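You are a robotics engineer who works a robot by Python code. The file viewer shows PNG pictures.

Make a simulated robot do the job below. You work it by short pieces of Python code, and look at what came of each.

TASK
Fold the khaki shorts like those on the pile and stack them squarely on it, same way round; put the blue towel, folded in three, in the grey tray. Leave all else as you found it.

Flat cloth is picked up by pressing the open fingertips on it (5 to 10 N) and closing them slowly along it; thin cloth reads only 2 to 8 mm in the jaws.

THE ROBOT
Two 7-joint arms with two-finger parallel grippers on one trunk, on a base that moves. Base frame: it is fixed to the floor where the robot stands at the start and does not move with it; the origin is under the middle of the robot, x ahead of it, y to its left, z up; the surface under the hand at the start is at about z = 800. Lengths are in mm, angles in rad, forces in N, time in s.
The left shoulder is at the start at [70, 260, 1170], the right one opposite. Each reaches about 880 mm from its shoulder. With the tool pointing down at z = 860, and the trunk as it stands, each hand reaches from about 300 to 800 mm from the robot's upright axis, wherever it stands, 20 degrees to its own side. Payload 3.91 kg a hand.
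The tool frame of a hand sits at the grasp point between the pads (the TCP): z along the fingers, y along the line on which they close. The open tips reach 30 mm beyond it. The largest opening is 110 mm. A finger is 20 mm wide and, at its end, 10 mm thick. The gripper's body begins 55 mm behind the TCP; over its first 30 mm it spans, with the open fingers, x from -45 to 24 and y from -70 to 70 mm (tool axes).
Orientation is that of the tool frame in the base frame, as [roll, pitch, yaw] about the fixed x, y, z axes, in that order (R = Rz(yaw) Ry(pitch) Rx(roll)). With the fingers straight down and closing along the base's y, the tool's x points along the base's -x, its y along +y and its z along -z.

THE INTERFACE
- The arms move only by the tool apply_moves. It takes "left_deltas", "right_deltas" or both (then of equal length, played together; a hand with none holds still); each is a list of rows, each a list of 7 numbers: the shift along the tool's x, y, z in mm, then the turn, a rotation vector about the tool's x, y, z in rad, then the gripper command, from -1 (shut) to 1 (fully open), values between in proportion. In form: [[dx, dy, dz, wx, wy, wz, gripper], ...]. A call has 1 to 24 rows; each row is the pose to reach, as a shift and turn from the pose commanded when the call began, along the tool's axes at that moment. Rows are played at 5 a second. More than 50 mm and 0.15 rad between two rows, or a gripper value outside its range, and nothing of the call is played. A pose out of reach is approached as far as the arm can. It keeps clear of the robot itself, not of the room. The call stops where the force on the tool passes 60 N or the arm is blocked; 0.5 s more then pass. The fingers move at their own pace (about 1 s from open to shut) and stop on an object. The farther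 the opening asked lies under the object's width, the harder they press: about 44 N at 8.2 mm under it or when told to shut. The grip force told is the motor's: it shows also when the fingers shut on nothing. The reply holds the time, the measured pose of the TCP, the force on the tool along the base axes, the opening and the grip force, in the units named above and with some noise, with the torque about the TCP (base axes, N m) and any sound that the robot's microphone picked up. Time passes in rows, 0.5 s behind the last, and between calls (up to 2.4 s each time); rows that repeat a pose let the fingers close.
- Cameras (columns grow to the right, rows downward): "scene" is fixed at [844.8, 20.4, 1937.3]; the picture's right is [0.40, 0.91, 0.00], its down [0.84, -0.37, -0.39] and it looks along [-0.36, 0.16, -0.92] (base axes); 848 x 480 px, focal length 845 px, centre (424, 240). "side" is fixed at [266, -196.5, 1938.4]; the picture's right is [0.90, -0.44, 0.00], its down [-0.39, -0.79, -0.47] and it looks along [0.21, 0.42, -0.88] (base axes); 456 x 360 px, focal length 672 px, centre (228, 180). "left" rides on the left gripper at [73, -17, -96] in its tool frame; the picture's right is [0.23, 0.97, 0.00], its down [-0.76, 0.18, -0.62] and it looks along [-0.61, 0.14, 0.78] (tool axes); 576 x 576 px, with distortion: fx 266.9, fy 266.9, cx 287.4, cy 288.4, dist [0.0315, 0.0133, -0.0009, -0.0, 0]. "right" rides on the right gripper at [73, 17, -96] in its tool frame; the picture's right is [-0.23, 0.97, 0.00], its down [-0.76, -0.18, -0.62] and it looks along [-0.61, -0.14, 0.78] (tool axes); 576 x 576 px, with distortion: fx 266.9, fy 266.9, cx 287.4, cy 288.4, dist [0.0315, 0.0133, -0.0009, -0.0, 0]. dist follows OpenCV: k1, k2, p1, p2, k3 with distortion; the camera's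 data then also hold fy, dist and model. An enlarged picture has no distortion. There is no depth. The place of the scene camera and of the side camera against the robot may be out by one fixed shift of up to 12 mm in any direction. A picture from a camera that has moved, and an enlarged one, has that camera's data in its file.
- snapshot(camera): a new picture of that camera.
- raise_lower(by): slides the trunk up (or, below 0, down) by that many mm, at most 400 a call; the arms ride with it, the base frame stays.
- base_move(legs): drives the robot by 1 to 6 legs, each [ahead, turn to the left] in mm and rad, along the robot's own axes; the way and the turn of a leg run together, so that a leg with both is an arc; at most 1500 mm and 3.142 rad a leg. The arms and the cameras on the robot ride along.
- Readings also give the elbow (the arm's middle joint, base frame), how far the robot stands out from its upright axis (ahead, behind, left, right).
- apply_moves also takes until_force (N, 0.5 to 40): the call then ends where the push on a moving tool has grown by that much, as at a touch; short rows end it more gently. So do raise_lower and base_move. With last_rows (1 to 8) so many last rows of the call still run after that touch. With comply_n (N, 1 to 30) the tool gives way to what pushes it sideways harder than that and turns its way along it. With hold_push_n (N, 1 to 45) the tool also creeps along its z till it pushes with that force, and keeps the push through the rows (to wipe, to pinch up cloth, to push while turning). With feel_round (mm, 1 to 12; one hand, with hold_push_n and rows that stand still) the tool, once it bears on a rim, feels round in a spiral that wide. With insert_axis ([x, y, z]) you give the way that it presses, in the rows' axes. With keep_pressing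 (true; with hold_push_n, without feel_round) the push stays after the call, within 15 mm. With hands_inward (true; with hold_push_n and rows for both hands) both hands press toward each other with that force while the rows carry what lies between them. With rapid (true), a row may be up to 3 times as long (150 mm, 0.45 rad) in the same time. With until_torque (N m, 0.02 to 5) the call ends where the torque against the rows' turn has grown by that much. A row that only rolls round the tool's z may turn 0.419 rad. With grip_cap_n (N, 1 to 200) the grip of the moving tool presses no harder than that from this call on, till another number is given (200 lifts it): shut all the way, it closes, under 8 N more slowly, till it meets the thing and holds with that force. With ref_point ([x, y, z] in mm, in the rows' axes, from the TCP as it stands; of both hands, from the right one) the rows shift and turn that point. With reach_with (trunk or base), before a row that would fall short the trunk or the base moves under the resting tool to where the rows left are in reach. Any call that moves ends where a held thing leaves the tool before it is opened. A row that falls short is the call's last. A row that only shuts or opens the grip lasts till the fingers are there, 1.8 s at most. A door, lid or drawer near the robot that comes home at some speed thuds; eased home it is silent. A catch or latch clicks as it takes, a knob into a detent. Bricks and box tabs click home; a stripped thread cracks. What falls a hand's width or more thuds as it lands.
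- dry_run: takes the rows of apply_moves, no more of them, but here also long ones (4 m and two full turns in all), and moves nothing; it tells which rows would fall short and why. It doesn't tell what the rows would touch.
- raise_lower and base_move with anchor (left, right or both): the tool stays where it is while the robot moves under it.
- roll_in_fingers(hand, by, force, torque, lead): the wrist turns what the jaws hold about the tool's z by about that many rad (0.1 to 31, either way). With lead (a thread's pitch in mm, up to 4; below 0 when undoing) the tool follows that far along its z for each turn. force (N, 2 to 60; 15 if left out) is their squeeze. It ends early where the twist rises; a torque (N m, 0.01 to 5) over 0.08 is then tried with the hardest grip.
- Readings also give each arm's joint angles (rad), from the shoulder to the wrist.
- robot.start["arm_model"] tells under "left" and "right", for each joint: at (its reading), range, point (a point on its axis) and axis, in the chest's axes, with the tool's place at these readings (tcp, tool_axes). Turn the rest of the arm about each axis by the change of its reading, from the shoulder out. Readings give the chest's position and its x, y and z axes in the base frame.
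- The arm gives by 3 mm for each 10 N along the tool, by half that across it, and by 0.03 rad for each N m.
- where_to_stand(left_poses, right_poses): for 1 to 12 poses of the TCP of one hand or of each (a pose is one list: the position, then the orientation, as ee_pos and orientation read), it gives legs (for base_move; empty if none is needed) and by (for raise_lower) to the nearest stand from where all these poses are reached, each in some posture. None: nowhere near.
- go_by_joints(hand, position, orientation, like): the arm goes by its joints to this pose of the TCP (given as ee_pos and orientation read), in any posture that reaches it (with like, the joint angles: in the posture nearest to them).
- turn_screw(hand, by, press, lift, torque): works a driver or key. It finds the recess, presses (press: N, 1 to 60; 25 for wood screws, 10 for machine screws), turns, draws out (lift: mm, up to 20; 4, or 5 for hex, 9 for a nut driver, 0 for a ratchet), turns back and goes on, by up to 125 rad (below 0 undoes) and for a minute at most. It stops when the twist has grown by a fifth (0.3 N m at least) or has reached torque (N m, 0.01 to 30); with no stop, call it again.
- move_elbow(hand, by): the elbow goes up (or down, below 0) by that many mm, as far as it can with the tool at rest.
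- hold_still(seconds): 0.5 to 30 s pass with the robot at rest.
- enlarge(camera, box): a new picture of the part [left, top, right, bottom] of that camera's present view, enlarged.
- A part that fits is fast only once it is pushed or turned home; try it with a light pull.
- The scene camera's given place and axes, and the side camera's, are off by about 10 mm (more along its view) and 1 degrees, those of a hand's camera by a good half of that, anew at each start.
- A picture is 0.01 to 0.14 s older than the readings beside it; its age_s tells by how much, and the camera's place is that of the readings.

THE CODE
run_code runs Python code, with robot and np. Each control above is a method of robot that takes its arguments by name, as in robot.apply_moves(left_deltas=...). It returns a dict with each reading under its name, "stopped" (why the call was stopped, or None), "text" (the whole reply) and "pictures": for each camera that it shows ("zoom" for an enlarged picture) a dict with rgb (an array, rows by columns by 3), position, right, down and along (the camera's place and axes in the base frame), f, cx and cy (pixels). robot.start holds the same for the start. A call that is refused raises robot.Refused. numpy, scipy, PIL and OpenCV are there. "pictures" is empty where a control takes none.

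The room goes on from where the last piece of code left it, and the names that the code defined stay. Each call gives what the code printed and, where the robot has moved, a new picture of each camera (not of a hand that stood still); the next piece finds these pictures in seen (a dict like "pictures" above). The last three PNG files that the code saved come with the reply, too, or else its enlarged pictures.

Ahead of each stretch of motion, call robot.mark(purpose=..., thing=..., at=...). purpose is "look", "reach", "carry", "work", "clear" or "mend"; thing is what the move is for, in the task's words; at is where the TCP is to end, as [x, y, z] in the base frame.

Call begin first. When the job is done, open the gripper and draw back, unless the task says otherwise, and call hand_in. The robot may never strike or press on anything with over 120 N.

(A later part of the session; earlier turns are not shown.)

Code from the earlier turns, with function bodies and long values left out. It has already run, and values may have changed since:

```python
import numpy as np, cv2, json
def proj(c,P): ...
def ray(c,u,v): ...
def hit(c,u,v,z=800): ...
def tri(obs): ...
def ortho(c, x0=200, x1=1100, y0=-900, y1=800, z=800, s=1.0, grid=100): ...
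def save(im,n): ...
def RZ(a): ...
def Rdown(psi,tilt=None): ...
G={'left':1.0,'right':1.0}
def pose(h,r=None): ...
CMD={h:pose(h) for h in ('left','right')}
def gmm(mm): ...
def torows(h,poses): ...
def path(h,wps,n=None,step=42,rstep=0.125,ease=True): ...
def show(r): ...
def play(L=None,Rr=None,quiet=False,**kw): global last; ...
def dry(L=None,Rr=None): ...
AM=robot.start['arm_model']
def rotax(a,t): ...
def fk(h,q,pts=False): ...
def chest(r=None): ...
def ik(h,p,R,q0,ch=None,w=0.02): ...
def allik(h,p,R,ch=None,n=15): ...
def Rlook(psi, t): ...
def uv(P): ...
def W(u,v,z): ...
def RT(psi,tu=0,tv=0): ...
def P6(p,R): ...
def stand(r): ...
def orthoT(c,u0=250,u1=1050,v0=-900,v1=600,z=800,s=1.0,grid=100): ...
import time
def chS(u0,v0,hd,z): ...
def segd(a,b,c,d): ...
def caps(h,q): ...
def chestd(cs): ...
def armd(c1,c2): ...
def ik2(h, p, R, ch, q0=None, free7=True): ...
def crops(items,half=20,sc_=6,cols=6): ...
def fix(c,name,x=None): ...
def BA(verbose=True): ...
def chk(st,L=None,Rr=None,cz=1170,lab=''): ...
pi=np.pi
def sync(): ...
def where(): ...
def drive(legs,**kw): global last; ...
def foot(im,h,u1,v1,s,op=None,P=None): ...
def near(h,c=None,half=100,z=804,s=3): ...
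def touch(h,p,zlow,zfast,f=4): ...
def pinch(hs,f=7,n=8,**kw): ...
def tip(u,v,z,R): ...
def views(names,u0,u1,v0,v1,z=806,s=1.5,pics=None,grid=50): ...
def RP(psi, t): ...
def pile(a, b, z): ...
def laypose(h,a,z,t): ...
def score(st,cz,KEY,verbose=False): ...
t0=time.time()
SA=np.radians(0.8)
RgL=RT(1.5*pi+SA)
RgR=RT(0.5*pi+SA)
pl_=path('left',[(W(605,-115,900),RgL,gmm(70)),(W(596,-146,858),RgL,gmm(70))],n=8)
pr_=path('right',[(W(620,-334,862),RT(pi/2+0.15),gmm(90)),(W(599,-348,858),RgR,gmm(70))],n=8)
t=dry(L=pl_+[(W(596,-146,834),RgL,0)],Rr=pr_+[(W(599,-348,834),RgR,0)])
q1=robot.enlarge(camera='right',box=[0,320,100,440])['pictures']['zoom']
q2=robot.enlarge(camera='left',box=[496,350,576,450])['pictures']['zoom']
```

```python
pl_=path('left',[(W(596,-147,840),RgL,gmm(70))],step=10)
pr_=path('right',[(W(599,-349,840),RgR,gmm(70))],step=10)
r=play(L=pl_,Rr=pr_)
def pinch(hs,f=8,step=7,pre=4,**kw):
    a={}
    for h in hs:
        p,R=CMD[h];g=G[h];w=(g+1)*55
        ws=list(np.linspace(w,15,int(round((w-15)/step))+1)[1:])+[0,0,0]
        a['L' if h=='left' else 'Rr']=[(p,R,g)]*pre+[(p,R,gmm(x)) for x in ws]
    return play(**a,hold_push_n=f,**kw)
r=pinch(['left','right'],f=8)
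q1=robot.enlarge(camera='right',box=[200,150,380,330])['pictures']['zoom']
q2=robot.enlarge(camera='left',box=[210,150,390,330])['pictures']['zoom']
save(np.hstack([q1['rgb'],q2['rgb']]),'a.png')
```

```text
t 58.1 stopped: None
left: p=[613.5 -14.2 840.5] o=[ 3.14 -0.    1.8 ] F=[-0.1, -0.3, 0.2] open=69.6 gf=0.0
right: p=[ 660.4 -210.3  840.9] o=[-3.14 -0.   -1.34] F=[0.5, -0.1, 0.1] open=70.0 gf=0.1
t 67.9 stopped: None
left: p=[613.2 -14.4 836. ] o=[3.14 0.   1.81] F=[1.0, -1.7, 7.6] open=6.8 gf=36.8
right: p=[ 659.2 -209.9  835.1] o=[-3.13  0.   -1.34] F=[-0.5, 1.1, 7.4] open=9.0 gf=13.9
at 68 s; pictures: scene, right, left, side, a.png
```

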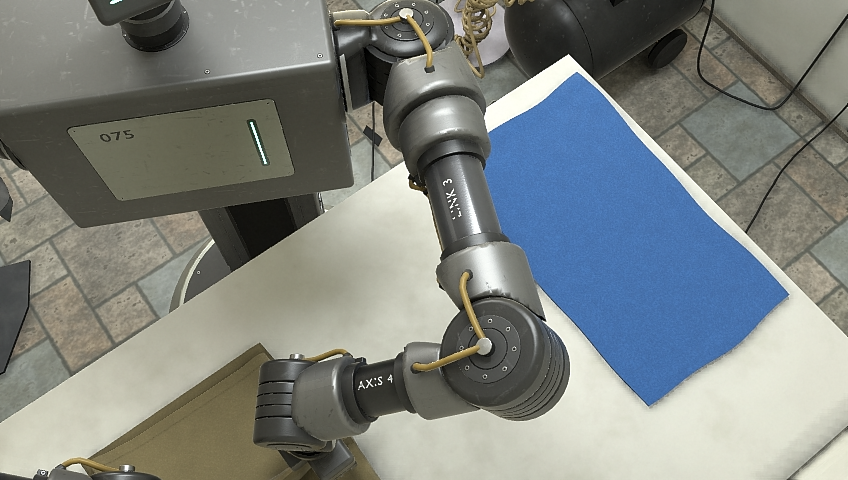

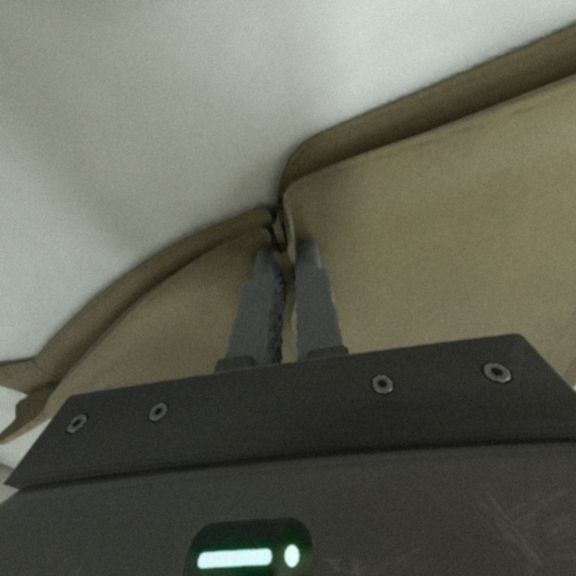

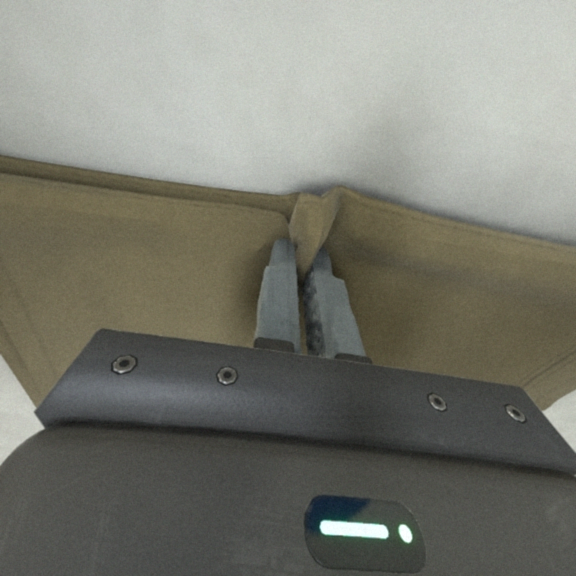

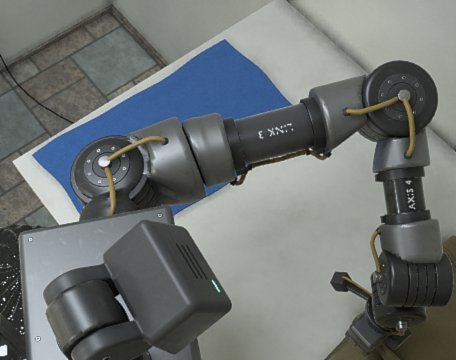

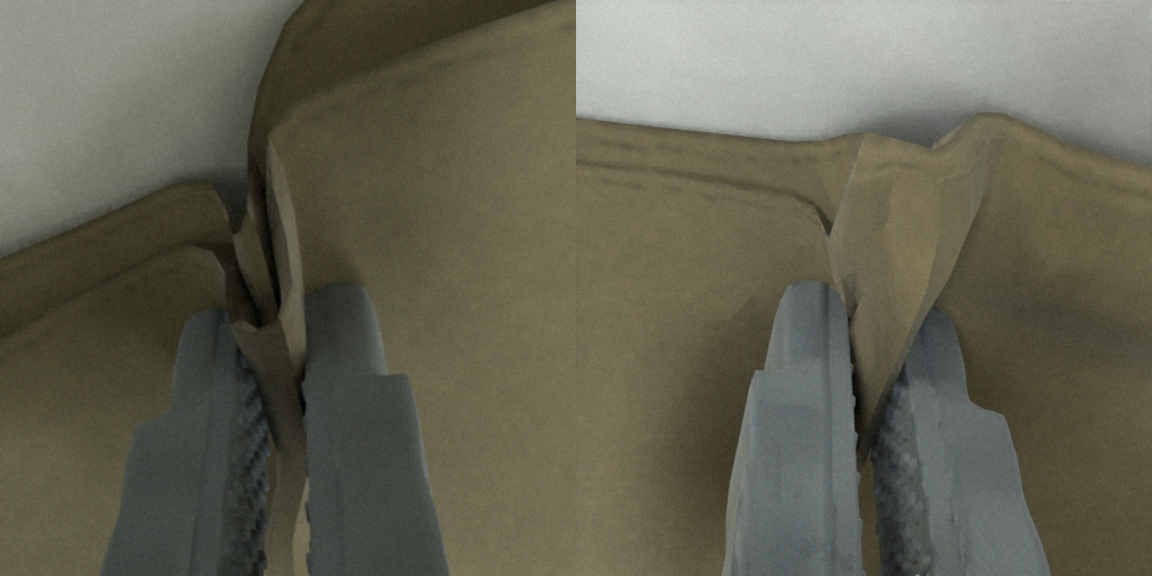

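```python
a=views(['scene'],330,680,-480,-50,z=806)
robot.mark(purpose='carry',thing='khaki shorts',at=pile(25,236,865).tolist())
pL0,pR0=pose('left')[0],pose('right')[0]
dz=np.array([0,0,95.])
pl_=path('left',[(pL0+dz,RgL,-1)],step=20);pr_=path('right',[(pR0+dz,RgR,-1)],step=20)
r=play(L=pl_,Rr=pr_)
save(np.hstack([a,views(['scene'],330,680,-480,-50,z=806)]),'a.png')
```

```text
t 69.6 stopped: None
left: p=[614.1 -13.9 927.3] o=[-3.14 -0.    1.8 ] F=[0.5, -1.5, -1.1] open=6.6 gf=35.1
right: p=[ 660.5 -210.3  926.6] o=[ 3.13 -0.   -1.34] F=[0.0, 1.0, -0.6] open=8.4 gf=10.9
at 70 s; pictures: scene, right, left, side, a.png
```

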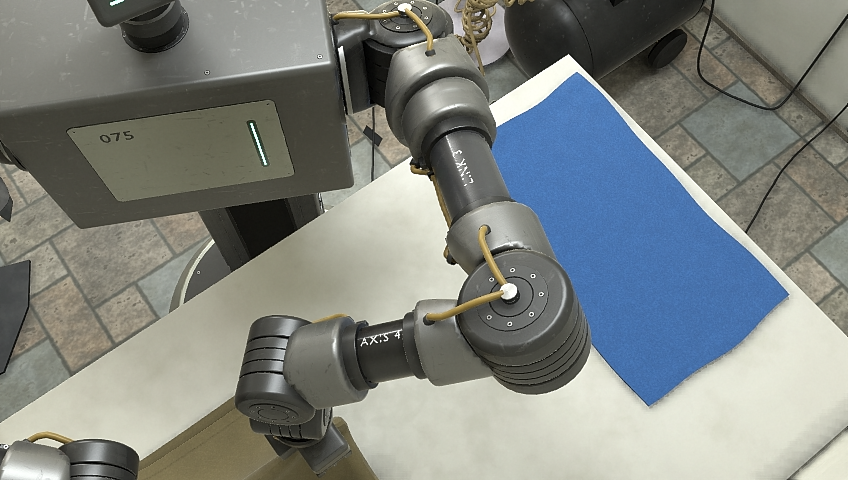

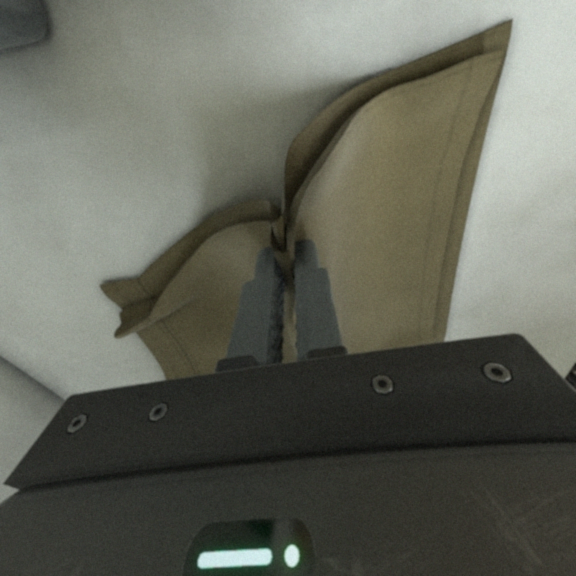

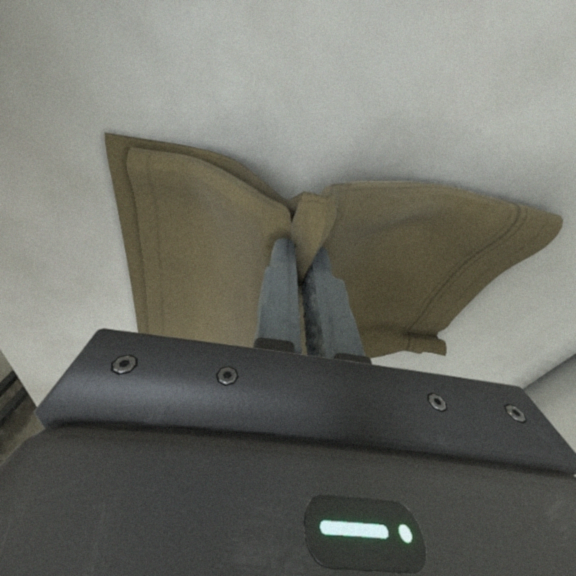

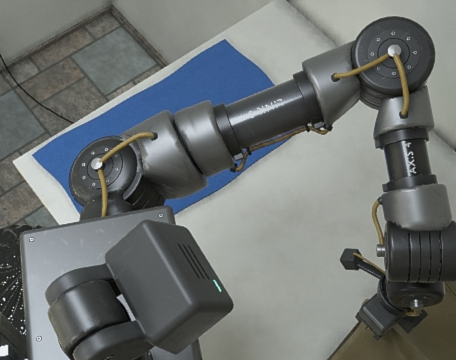

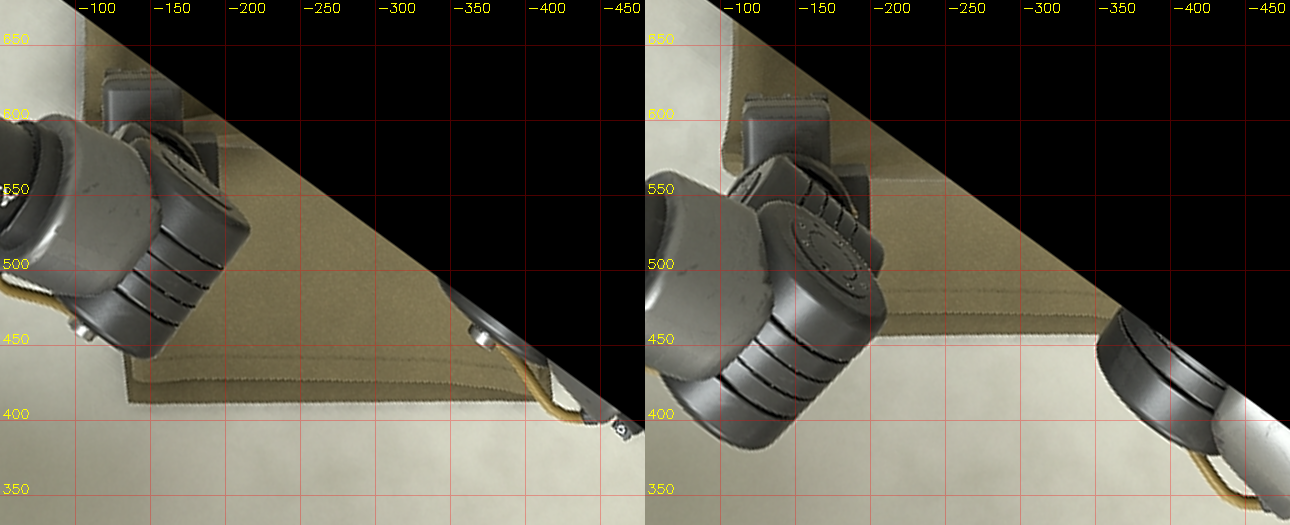

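```python
last=robot.raise_lower(by=215);sync();show(last);print(last['chest position'])
def emu(st,poses,cz=None):
    c,C=chest();cB,CB=chS(*st,cz or c[2]);C=RZ(last['robot x, y, heading'][2])
    return [(c+C@CB.T@(p-cB),C@CB.T@R,g) for p,R,g in poses]
LAY=[(280,1105,0.3),(275,1080,0.35),(215,1015,0.45),(150,950,0.55),(85,890,0.68),(25,842,0.8),(-12,878,0.8),(-25,940,0.7)]
for st in ((60,-320,-20),(40,-350,-20),(80,-350,-15),(110,-380,-10),(90,-300,-22),(120,-300,-20),(110,-440,-5)):
    Lp=emu(st,[(*laypose('left',*k),-1) for k in LAY]);Rp=emu(st,[(*laypose('right',*k),-1) for k in LAY])
    print(st,dry(L=Lp,Rr=Rp))
```

```text
t 73.0 stopped: None
left: p=[ 614.3  -14.3 1141.4] o=[-3.14 -0.    1.8 ] F=[0.4, -0.8, -1.6] open=6.6 gf=35.5
right: p=[ 661.4 -210.1 1140.2] o=[ 3.13 -0.   -1.34] F=[0.0, 0.6, -0.9] open=8.4 gf=10.7
[181.4, 11.6, 1385.6]
(60, -320, -20) left hand would fall short: row 5, 6, 7, 8 (row 5: joint 2, 5 at its end (1 is at the shoulder); short by 8.0 mm and 0.017 rad; no clear posture reaches the last pose from here; it does with the base -100.0 mm ahead and 0.0 to the left; it does with the tool turned by [-0.157, 0.175, -0.122] rad about the base axes; with reach_with the robot looks for a place from which the rows are in reach)
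(40, -350, -20) left hand would fall short: row 6, 7, 8 (row 6: the arm would meet the robot's body; short by 64.0 mm and 0.087 rad; no clear posture reaches the last pose from here; it does with the base -100.0 mm ahead and 0.0 to the left; it does with the tool turned by [-0.192, -0.017, -0.175] rad about the base axes; with reach_with the robot looks for a place from which the rows are in reach)
(80, -350, -15) left hand would fall short: row 5, 6, 7, 8 (row 5: joint 2, 5 at its end (1 is at the shoulder); short by 32.0 mm and 0.052 rad; no clear posture reaches the last pose from here; it does with the base -200.0 mm ahead and 0.0 to the left; it does with the tool turned by [-0.14, 0.192, -0.122] rad about the base axes; with reach_with the robot looks for a place from which the rows are in reach)
(110, -380, -10) left hand would fall short: row 5, 6, 7, 8 (row 5: joint 2, 5 at its end (1 is at the shoulder); short by 67.0 mm and 0.105 rad; no clear posture reaches the last pose from here; it does with the base -100.0 mm ahead and 0.0 to the left; it does with the tool turned by [-0.122, 0.209, -0.122] rad about the base axes; with reach_with the robot looks for a place from which the rows are in reach)
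(90, -300, -22) left hand would fall short: row 5, 6, 7, 8 (row 5: joint 2, 5 at its end (1 is at the shoulder); short by 41.0 mm and 0.07 rad; no clear posture reaches the last pose from here; it does with the base -100.0 mm ahead and 0.0 to the left; it does with the tool turned by [-0.192, -0.017, -0.175] rad about the base axes; with reach_with the robot looks for a place from which the rows are in reach)
(120, -300, -20) left hand would fall short: row 5, 6, 7, 8 (row 5: joint 2, 5 at its end (1 is at the shoulder); short by 81.0 mm and 0.122 rad; no clear posture reaches the last pose from here; it does with the base -200.0 mm ahead and 0.0 to the left; it does with the tool turned by [-0.157, 0.175, -0.122] rad about the base axes; with reach_with the robot looks for a place from which the rows are in reach)
(110, -440, -5) left hand would fall short: row 5, 6, 7, 8 (row 5: joint 2, 5 at its end (1 is at the shoulder); short by 52.0 mm and 0.087 rad; no clear posture reaches the last pose from here; it does with the base -200.0 mm ahead and 0.0 to the left; it does with the tool turned by [-0.349, -0.297, -0.244] rad about the base axes; with reach_with the robot looks for a place from which the rows are in reach)
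right hand would fall short: row 5 (row 5: the arm can't take that pose from this posture; short by 32.0 mm and 0.052 rad; another posture of the arm reaches the last pose; with reach_with the robot looks for a place from which the rows are in reach)
at 74 s; pictures: scene, right, left, side
```

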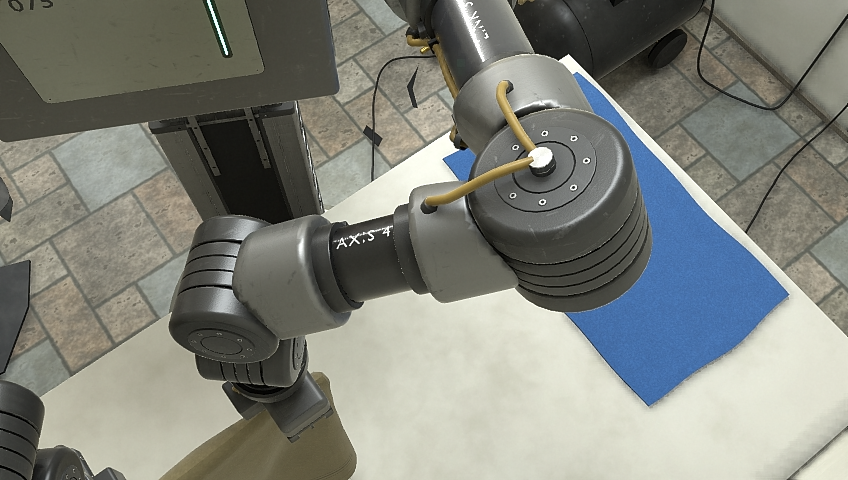

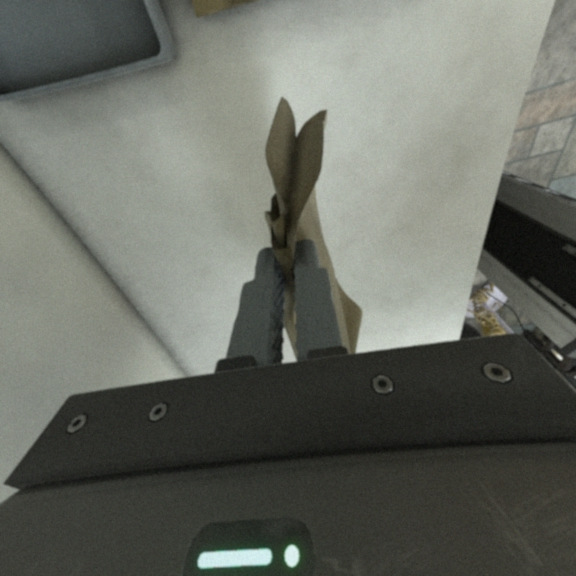

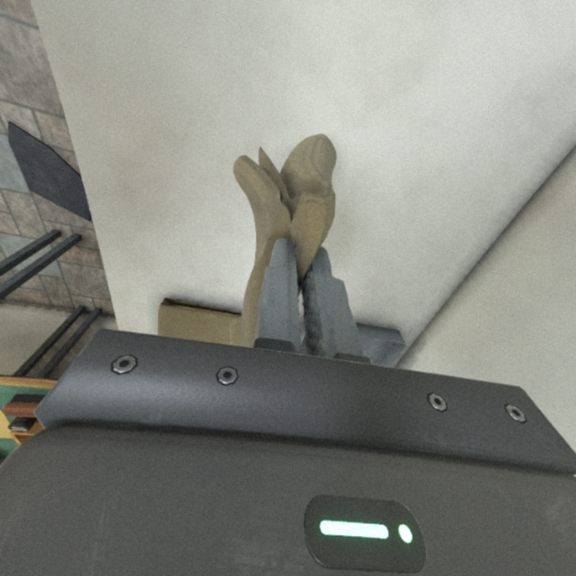

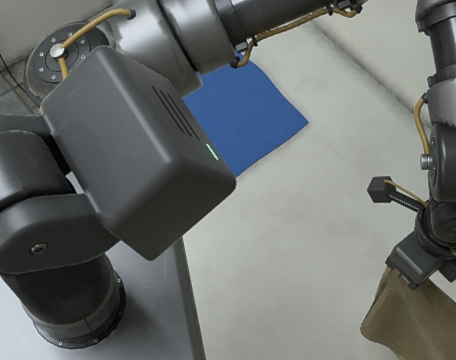

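```python
import re
def mkLAY(t0,te): 
    return [(280,1105,t0),(275,1080,t0),(215,1015,t0+(te-t0)*.25),(150,950,t0+(te-t0)*.5),(85,890,t0+(te-t0)*.75),(25,842,te),(0,872,te),(-5,930,te-0.2)]
def test(st,LAY,cz=None):
    Lp=emu(st,[(*laypose('left',*k),-1) for k in LAY],cz);Rp=emu(st,[(*laypose('right',*k),-1) for k in LAY],cz)
    t=dry(L=Lp,Rr=Rp)
    return 'OK' if 'short' not in t else ' '.join(m[0][0]+':'+m[1].replace(' ','') for m in re.findall(r'(left|right) hand would fall short: row ([\d, ]+)\(',t))
t0=time.time()
for te in (0.75,0.55):
  for st in ((-30,-300,-20),(-30,-360,-20),(0,-330,-20),(0,-380,-15),(0,-380,-25),(20,-300,-28),(40,-420,-15),(40,-420,-25),(60,-320,-25)):
    print(te,st,test(st,mkLAY(0.35,te)),round(time.time()-t0))
```

```text
0.75 (-30, -300, -20) OK 10
0.75 (-30, -360, -20) l:7 11
0.75 (0, -330, -20) l:6,7,8 11
0.75 (0, -380, -15) l:6,7,8 12
0.75 (0, -380, -25) l:7,8 12
0.75 (20, -300, -28) l:6,7,8 13
0.75 (40, -420, -15) l:6,7,8 13
0.75 (40, -420, -25) l:6,7,8 14
0.75 (60, -320, -25) l:6,7,8 14
0.55 (-30, -300, -20) OK 15
0.55 (-30, -360, -20) OK 15
0.55 (0, -330, -20) OK 15
0.55 (0, -380, -15) OK 16
0.55 (0, -380, -25) OK 16
0.55 (20, -300, -28) OK 16
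0.55 (40, -420, -15) l:7 17
0.55 (40, -420, -25) OK 17
0.55 (60, -320, -25) l:6,7 18
at 76 s; pictures: scene, side
```

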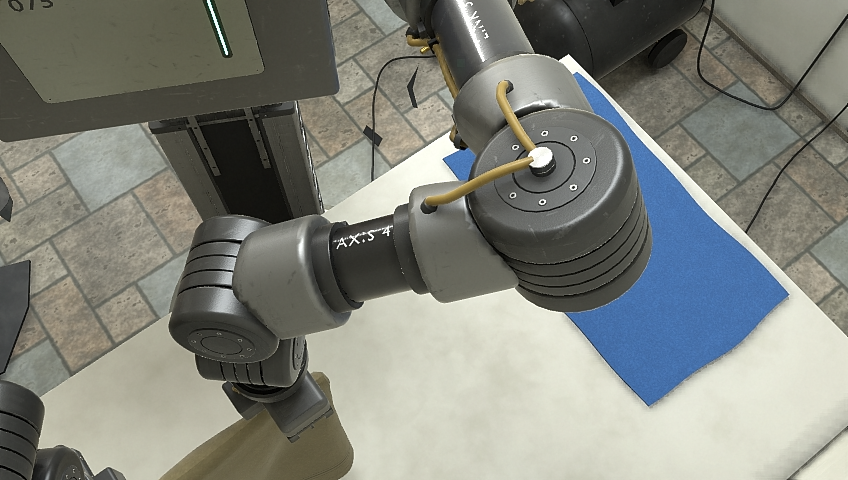

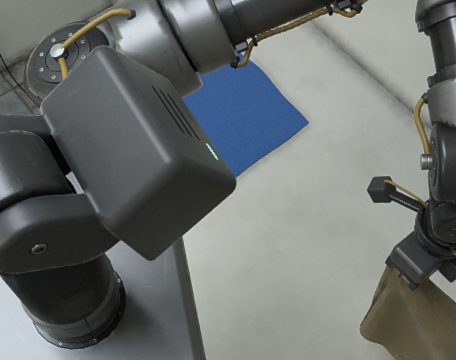

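```python
for t0_,te in ((0.4,0.8),):
  for u0 in (-30,-60,-90):
    for v0 in (-200,-260,-320):
      print(u0,v0,[(hd,test((u0,v0,hd),mkLAY(t0_,te))) for hd in (-15,-22,-29)])
```

```text
-30 -200 [(-15, 'l:1,2,3,4,5,6,7,8'), (-22, 'l:1,2,3,4,6,7,8 r:1,2'), (-29, 'l:1,2,3,6 r:1,2,3')]
-30 -260 [(-15, 'l:1,2,3,5,6,7'), (-22, 'l:1,2,6 r:1'), (-29, 'l:8 r:1,2')]
-30 -320 [(-15, 'l:1,2'), (-22, 'l:7,8'), (-29, 'l:7 r:1,2')]
-60 -200 [(-15, 'l:1,2,3,4,5,6,7,8 r:1,2'), (-22, 'l:1,2,3,4,5,6,7,8 r:1,2,3'), (-29, 'l:1,2,3,6 r:1,2,3')]
-60 -260 [(-15, 'l:1,2,3,4,6'), (-22, 'l:1,2,3,8 r:1,2'), (-29, 'r:1,2,3')]
-60 -320 [(-15, 'l:1,2,3,8'), (-22, 'r:1,2'), (-29, 'r:1,2,3')]
-90 -200 [(-15, 'l:1,2,3,4,5,6,7,8 r:1,2,3'), (-22, 'l:1,2,3,4,5,6,7 r:1,2,3'), (-29, 'l:1,2,3,4,6 r:1,2,3,4')]
-90 -260 [(-15, 'l:1,2,3,4,5,6 r:1,2'), (-22, 'l:1,2,3 r:1,2,3'), (-29, 'l:1,2 r:1,2,3')]
-90 -320 [(-15, 'l:1,2,3 r:1,2'), (-22, 'l:1,2 r:1,2,3'), (-29, 'r:1,2,3')]
at 76 s; pictures: scene, side
```

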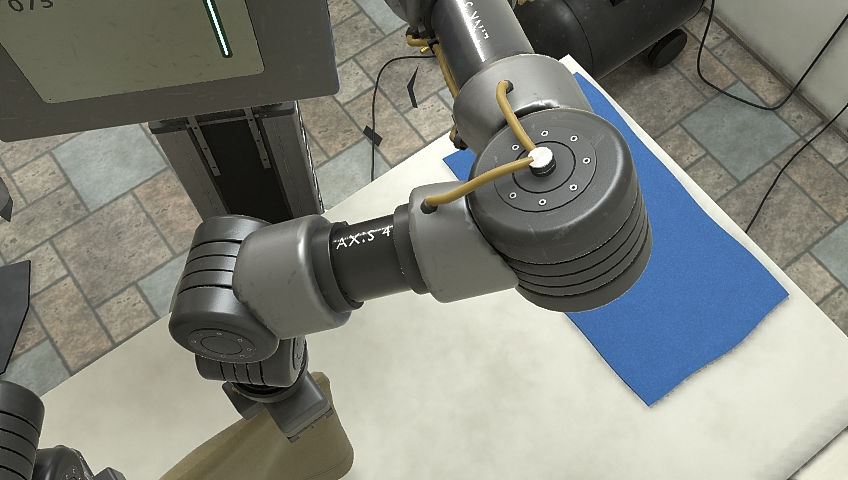

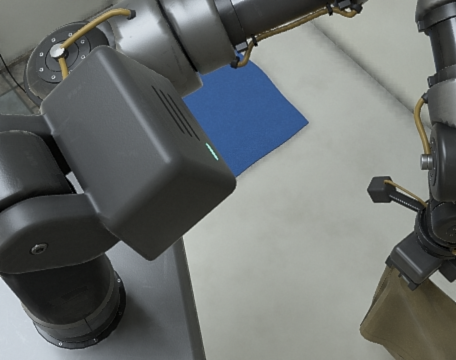

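```python
for t0_,te in ((0.5,0.68),(0.5,0.62)):
  for u0 in (-35,-20,-5):
    for v0 in (-320,-345):
      print(te,u0,v0,[(hd,test((u0,v0,hd),mkLAY(t0_,te))) for hd in (-18,-21,-24)])
```

```text
0.68 -35 -320 [(-18, 'OK'), (-21, 'OK'), (-24, 'OK')]
0.68 -35 -345 [(-18, 'OK'), (-21, 'OK'), (-24, 'OK')]
0.68 -20 -320 [(-18, 'l:7'), (-21, 'l:7'), (-24, 'OK')]
0.68 -20 -345 [(-18, 'l:7'), (-21, 'OK'), (-24, 'OK')]
0.68 -5 -320 [(-18, 'l:7,8'), (-21, 'l:7,8'), (-24, 'l:7')]
0.68 -5 -345 [(-18, 'l:7,8'), (-21, 'l:7'), (-24, 'l:7')]
0.62 -35 -320 [(-18, 'OK'), (-21, 'OK'), (-24, 'OK')]
0.62 -35 -345 [(-18, 'OK'), (-21, 'OK'), (-24, 'OK')]
0.62 -20 -320 [(-18, 'OK'), (-21, 'OK'), (-24, 'OK')]
0.62 -20 -345 [(-18, 'OK'), (-21, 'OK'), (-24, 'OK')]
0.62 -5 -320 [(-18, 'l:7'), (-21, 'OK'), (-24, 'OK')]
0.62 -5 -345 [(-18, 'OK'), (-21, 'OK'), (-24, 'OK')]
at 76 s; pictures: scene, side
```

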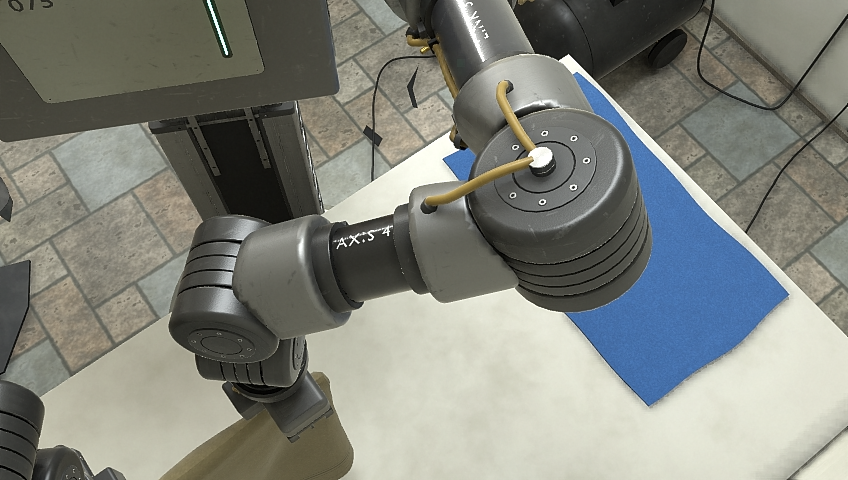

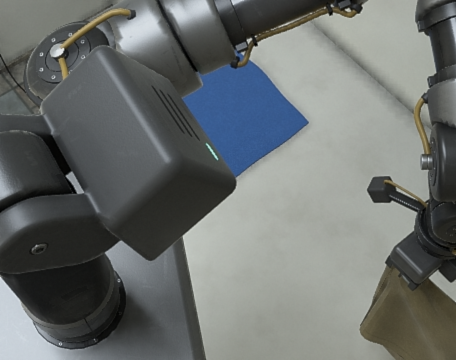

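```python
def legs_to(u,v,hd,back=False):
    u0,v0,h0=where();du,dv=u-u0,v-v0;d=np.hypot(du,dv);a=np.degrees(np.arctan2(dv,du))
    if back: a+=180;d=-d
    w=lambda x:np.radians((x+180)%360-180)
    return [[0,w(a-h0)],[d,0],[0,w(hd-a)]]
lg=legs_to(-32,-330,-21,back=True);print(lg)
robot.mark(purpose='carry',thing='khaki shorts',at=pile(25,236,865).tolist())
r=drive(lg);print(uv(pose('left')[0]),uv(pose('right')[0]))
```

```text
[[0, np.float64(1.4224891316579062)], [np.float64(-369.2120097793734), 0], [0, np.float64(-1.327842118077425)]]
t 85.2 stopped: None
left: p=[ 467.8 -314.3 1141.9] o=[-3.13 -0.    1.9 ] F=[0.2, -0.9, -1.5] open=6.2 gf=33.8
right: p=[ 534.1 -504.4 1141. ] o=[ 3.14 -0.   -1.24] F=[0.2, 0.5, -1.3] open=8.0 gf=9.2
stand [ -38.9 -331.7  -20.7] [34.2, -332.2, 1385.7] [580.0, 280.0, 380.0, 380.0]
[ 388.68 -408.1 ] [ 412.27 -608.04]
at 85 s; pictures: scene, right, left, side
```

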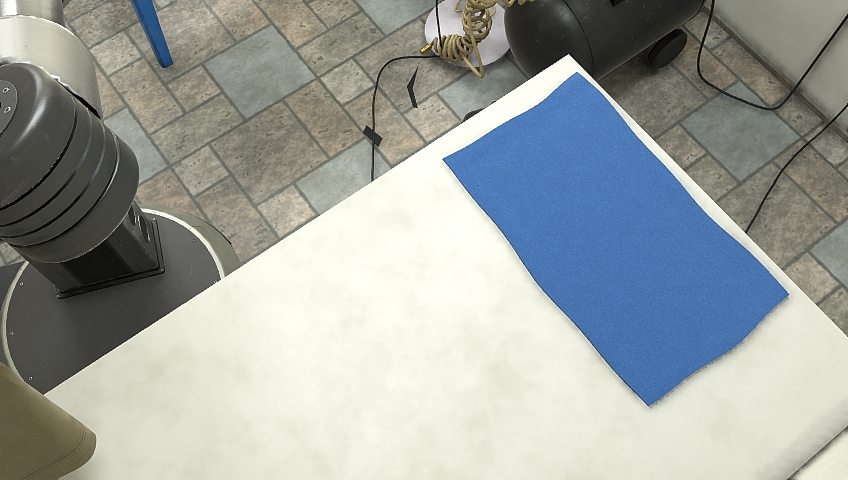

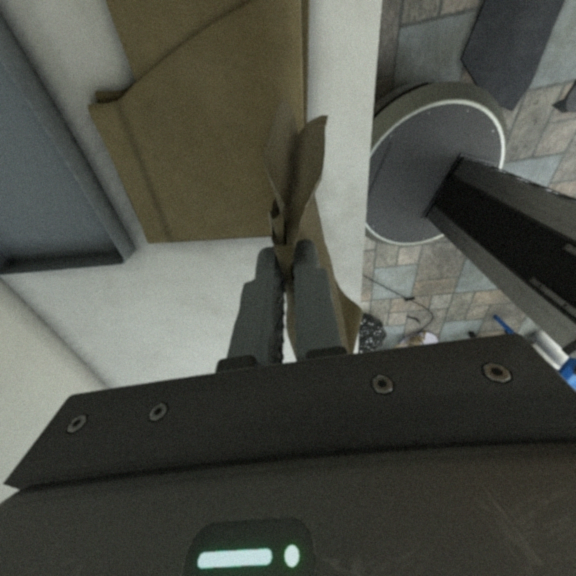

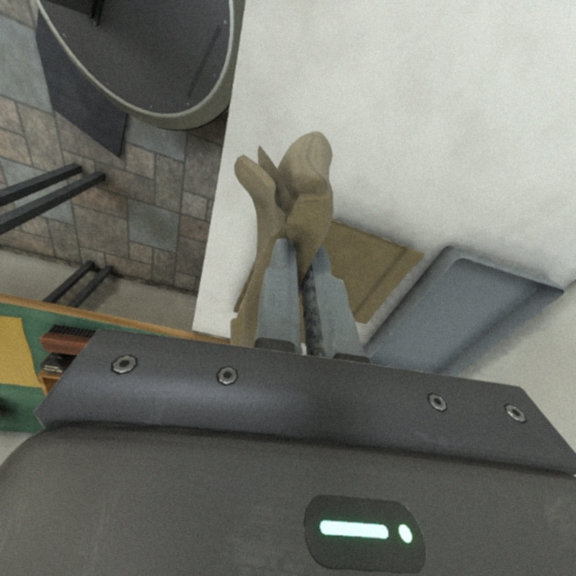

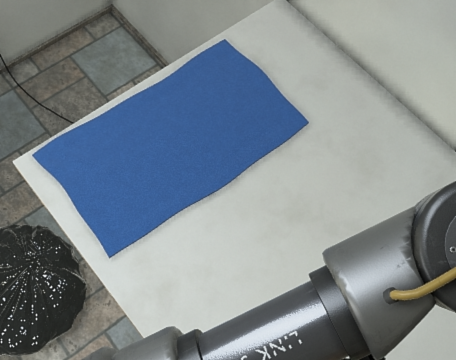

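```python
P6_=dict(seen)
a=views(['left','right'],340,1000,-830,-400,z=820,s=1.2,pics=seen)
q1=robot.enlarge(camera='right',box=[70,50,350,290])['pictures']['zoom']
q2=robot.enlarge(camera='left',box=[215,110,455,350])['pictures']['zoom']
save(a,'a.png');save(np.hstack([q1['rgb'],q2['rgb']]),'b.png')
```

```text
at 87 s; pictures: a.png, b.png
```

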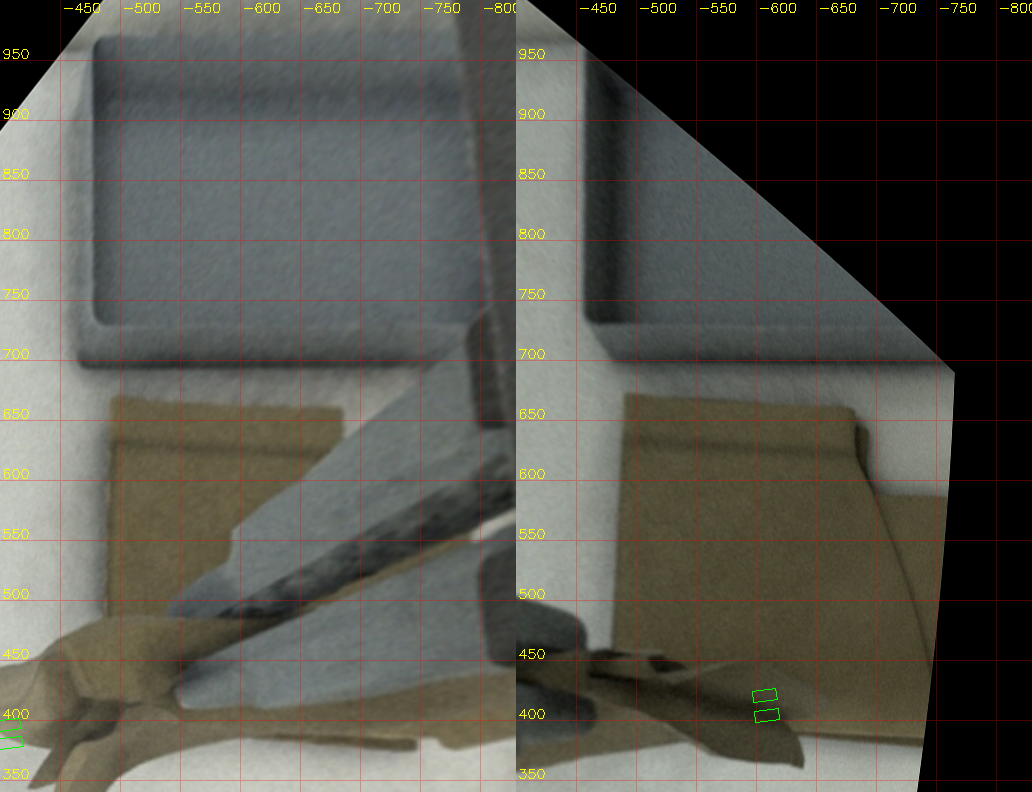

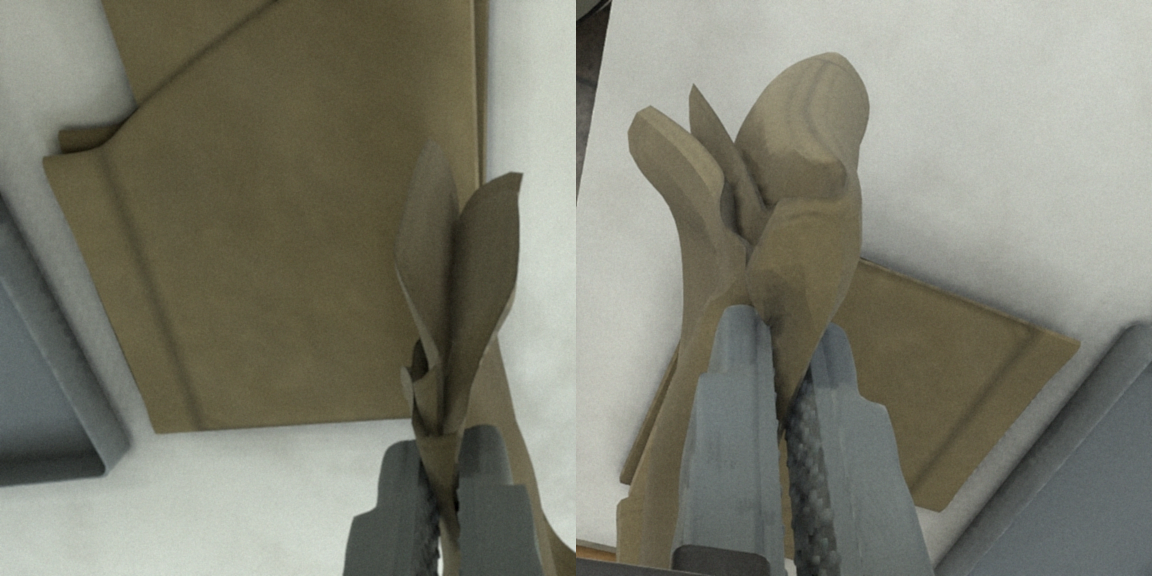

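```python
PA=np.radians(-3.0)
def pile(a,b,z):
    u=401+a*np.cos(PA)+b*np.sin(PA); v=-480+a*np.sin(PA)-b*np.cos(PA); return W(u,v,z)
print(np.linalg.norm(pose('left')[0]-pose('right')[0]))
def laypose(h,a,z,t):
    R=RP(1.5*pi if h=='left' else 0.5*pi,t); b=35 if h=='left' else 236.5
    return pile(a,b,z)-R[:,2]*30,R
def both(keys,g=-1,**kw):
    gs=g if isinstance(g,list) else [g]*len(keys)
    a=path('left',[(*laypose('left',*k),x) for k,x in zip(keys,gs)],**kw);b=path('right',[(*laypose('right',*k),x) for k,x in zip(keys,gs)],**kw)
    if len(a)!=len(b):
        kw['n']=max(len(a),len(b));return both(keys,g,**kw)
    return a,b
a,b=both([(215,1112,0.42),(270,1095,0.5),(268,1072,0.5)],n=16)
rest=[(240,1052,.5),(203,1005,.52),(100,915,.6),(24,842,.68),(0,872,.68)]
t=dry(L=a+[(*laypose('left',*k),-1) for k in rest],Rr=b+[(*laypose('right',*k),-1) for k in rest]);print(t)
if 'short' not in t:
    r=play(L=a,Rr=b)
    q1=robot.enlarge(camera='right',box=[120,20,420,320])['pictures']['zoom']
    q2=robot.enlarge(camera='left',box=[170,20,470,320])['pictures']['zoom']
    save(np.hstack([q1['rgb'],q2['rgb']]),'b.png')
```

```text
201.33184050219177
every row is in reach
t 90.6 stopped: None
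left: p=[ 750.9 -373.5 1098.4] o=[2.65 0.   1.74] F=[0.1, -0.7, -1.4] open=6.2 gf=34.0
right: p=[ 784.5 -572.3 1098.8] o=[-2.64 -0.   -1.4 ] F=[0.5, 0.5, -1.7] open=7.8 gf=9.0
at 91 s; pictures: scene, right, left, side, b.png
```

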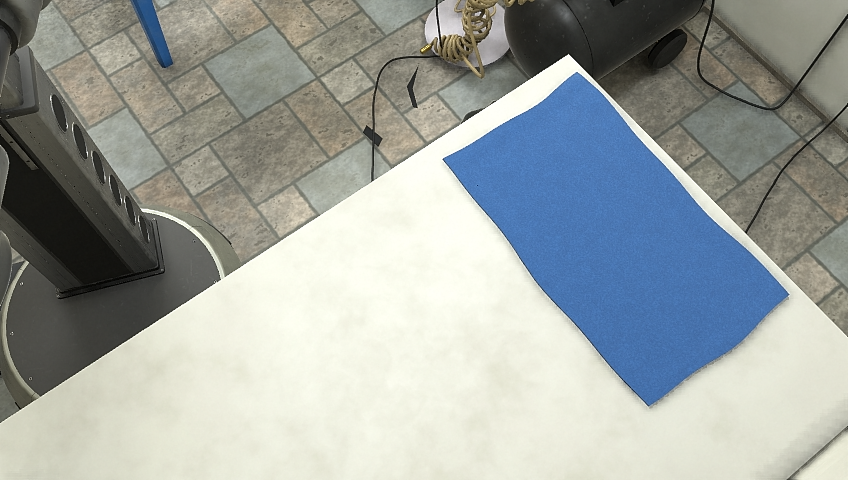

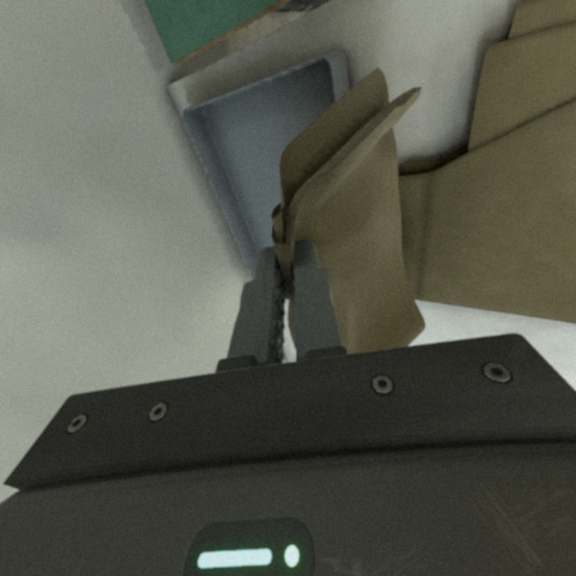

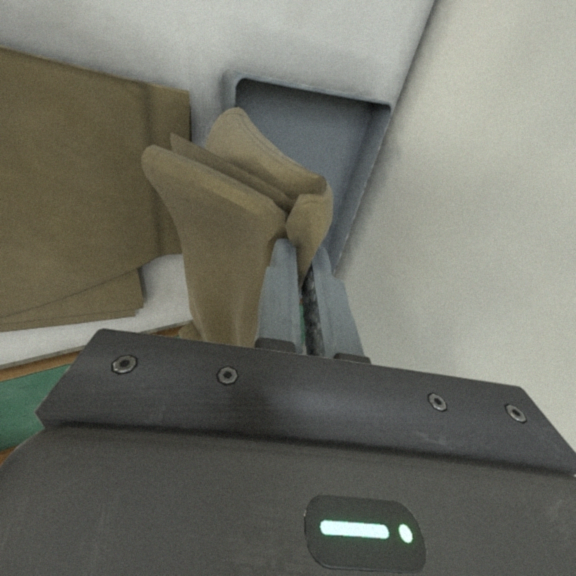

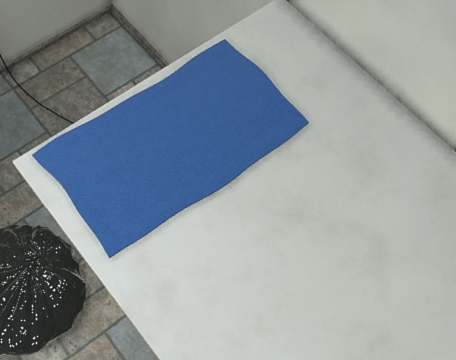

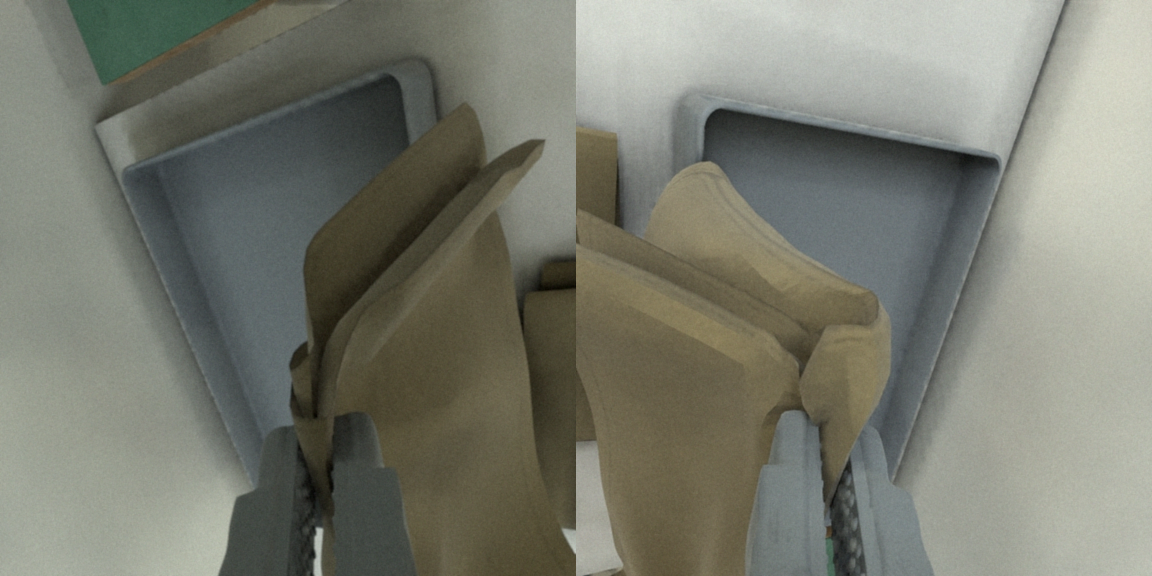

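```python
P7=dict(seen);cl=fix(seen['left'],'left');cr=fix(seen['right'],'right')
def ab(P):
    u,v=uv(P);du,dv=u-401,v+480
    return np.round([du*np.cos(PA)+dv*np.sin(PA),du*np.sin(PA)-dv*np.cos(PA),P[2]])
for lab,c,q in (('waist L',cl,(238,107)),('hemL inner',cl,(172,132)),('hemL outer',cl,(146,148)),('hemR inner',cr,(380,69)),('hemR outer',cr,(419,88))):
    print(lab,[tuple(ab(hit(c,*q,z)).tolist()) for z in (830,850,870,890,910,930)])
print(tri([(cl,146,149),(cr,425,325)]));P,_=tri([(cl,146,149),(cr,425,325)]);print(ab(P))
for lab,c,q in (('NL',cl,(238,80)),('FL',cl,(391,104)),('NR',cr,(328,57)),('FR',cr,(183,112))): print(lab,uv(hit(c,*q,842)))
```

```text
waist L [(319.0, 2.0, 830.0), (311.0, -1.0, 850.0), (303.0, -3.0, 870.0), (296.0, -6.0, 890.0), (288.0, -8.0, 910.0), (280.0, -11.0, 930.0)]
hemL inner [(249.0, 36.0, 830.0), (245.0, 31.0, 850.0), (242.0, 27.0, 870.0), (238.0, 22.0, 890.0), (234.0, 18.0, 910.0), (231.0, 13.0, 930.0)]
hemL outer [(223.0, 54.0, 830.0), (220.0, 49.0, 850.0), (218.0, 43.0, 870.0), (216.0, 38.0, 890.0), (214.0, 32.0, 910.0), (212.0, 27.0, 930.0)]
hemR inner [(283.0, 293.0, 830.0), (278.0, 294.0, 850.0), (273.0, 295.0, 870.0), (268.0, 296.0, 890.0), (263.0, 297.0, 910.0), (257.0, 298.0, 930.0)]
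hemR outer [(247.0, 271.0, 830.0), (244.0, 273.0, 850.0), (241.0, 275.0, 870.0), (238.0, 278.0, 890.0), (235.0, 280.0, 910.0), (232.0, 282.0, 930.0)]
(array([ 710.76, -378.92,  910.73]), [array([-1.8, -0.2]), array([-1.2, -0.1])])
[213.  33. 911.]
NL [ 713.66 -474.29]
FL [ 935.93 -470.83]
NR [ 713.71 -810.28]
FR [ 938.64 -812.34]
at 91 s; pictures: none, as the robot has not moved
```

```python
def look2():
    q1=robot.snapshot(camera='right')['pictures']['right'];q2=robot.snapshot(camera='left')['pictures']['left']
    return q1,q2
a,b=both([(256,1050,0.55),(244,1008,0.62)],step=16)
t=dry(L=a,Rr=b);print(t)
if 'short' not in t:
    r=play(L=a,Rr=b)
    q1=robot.enlarge(camera='right',box=[220,20,560,360])['pictures']['zoom']
    q2=robot.enlarge(camera='left',box=[50,20,390,360])['pictures']['zoom']
    save(np.hstack([q1['rgb'],q2['rgb']]),'b.png')
```

```text
every row is in reach
t 95.0 stopped: None
left: p=[ 724.2 -378.6 1032.6] o=[ 2.52 -0.    1.73] F=[0.1, -0.4, -1.2] open=6.2 gf=33.6
right: p=[ 757.7 -577.2 1032.6] o=[-2.52 -0.   -1.41] F=[0.3, 0.2, -0.9] open=7.6 gf=8.0
at 95 s; pictures: scene, right, left, side, b.png
```

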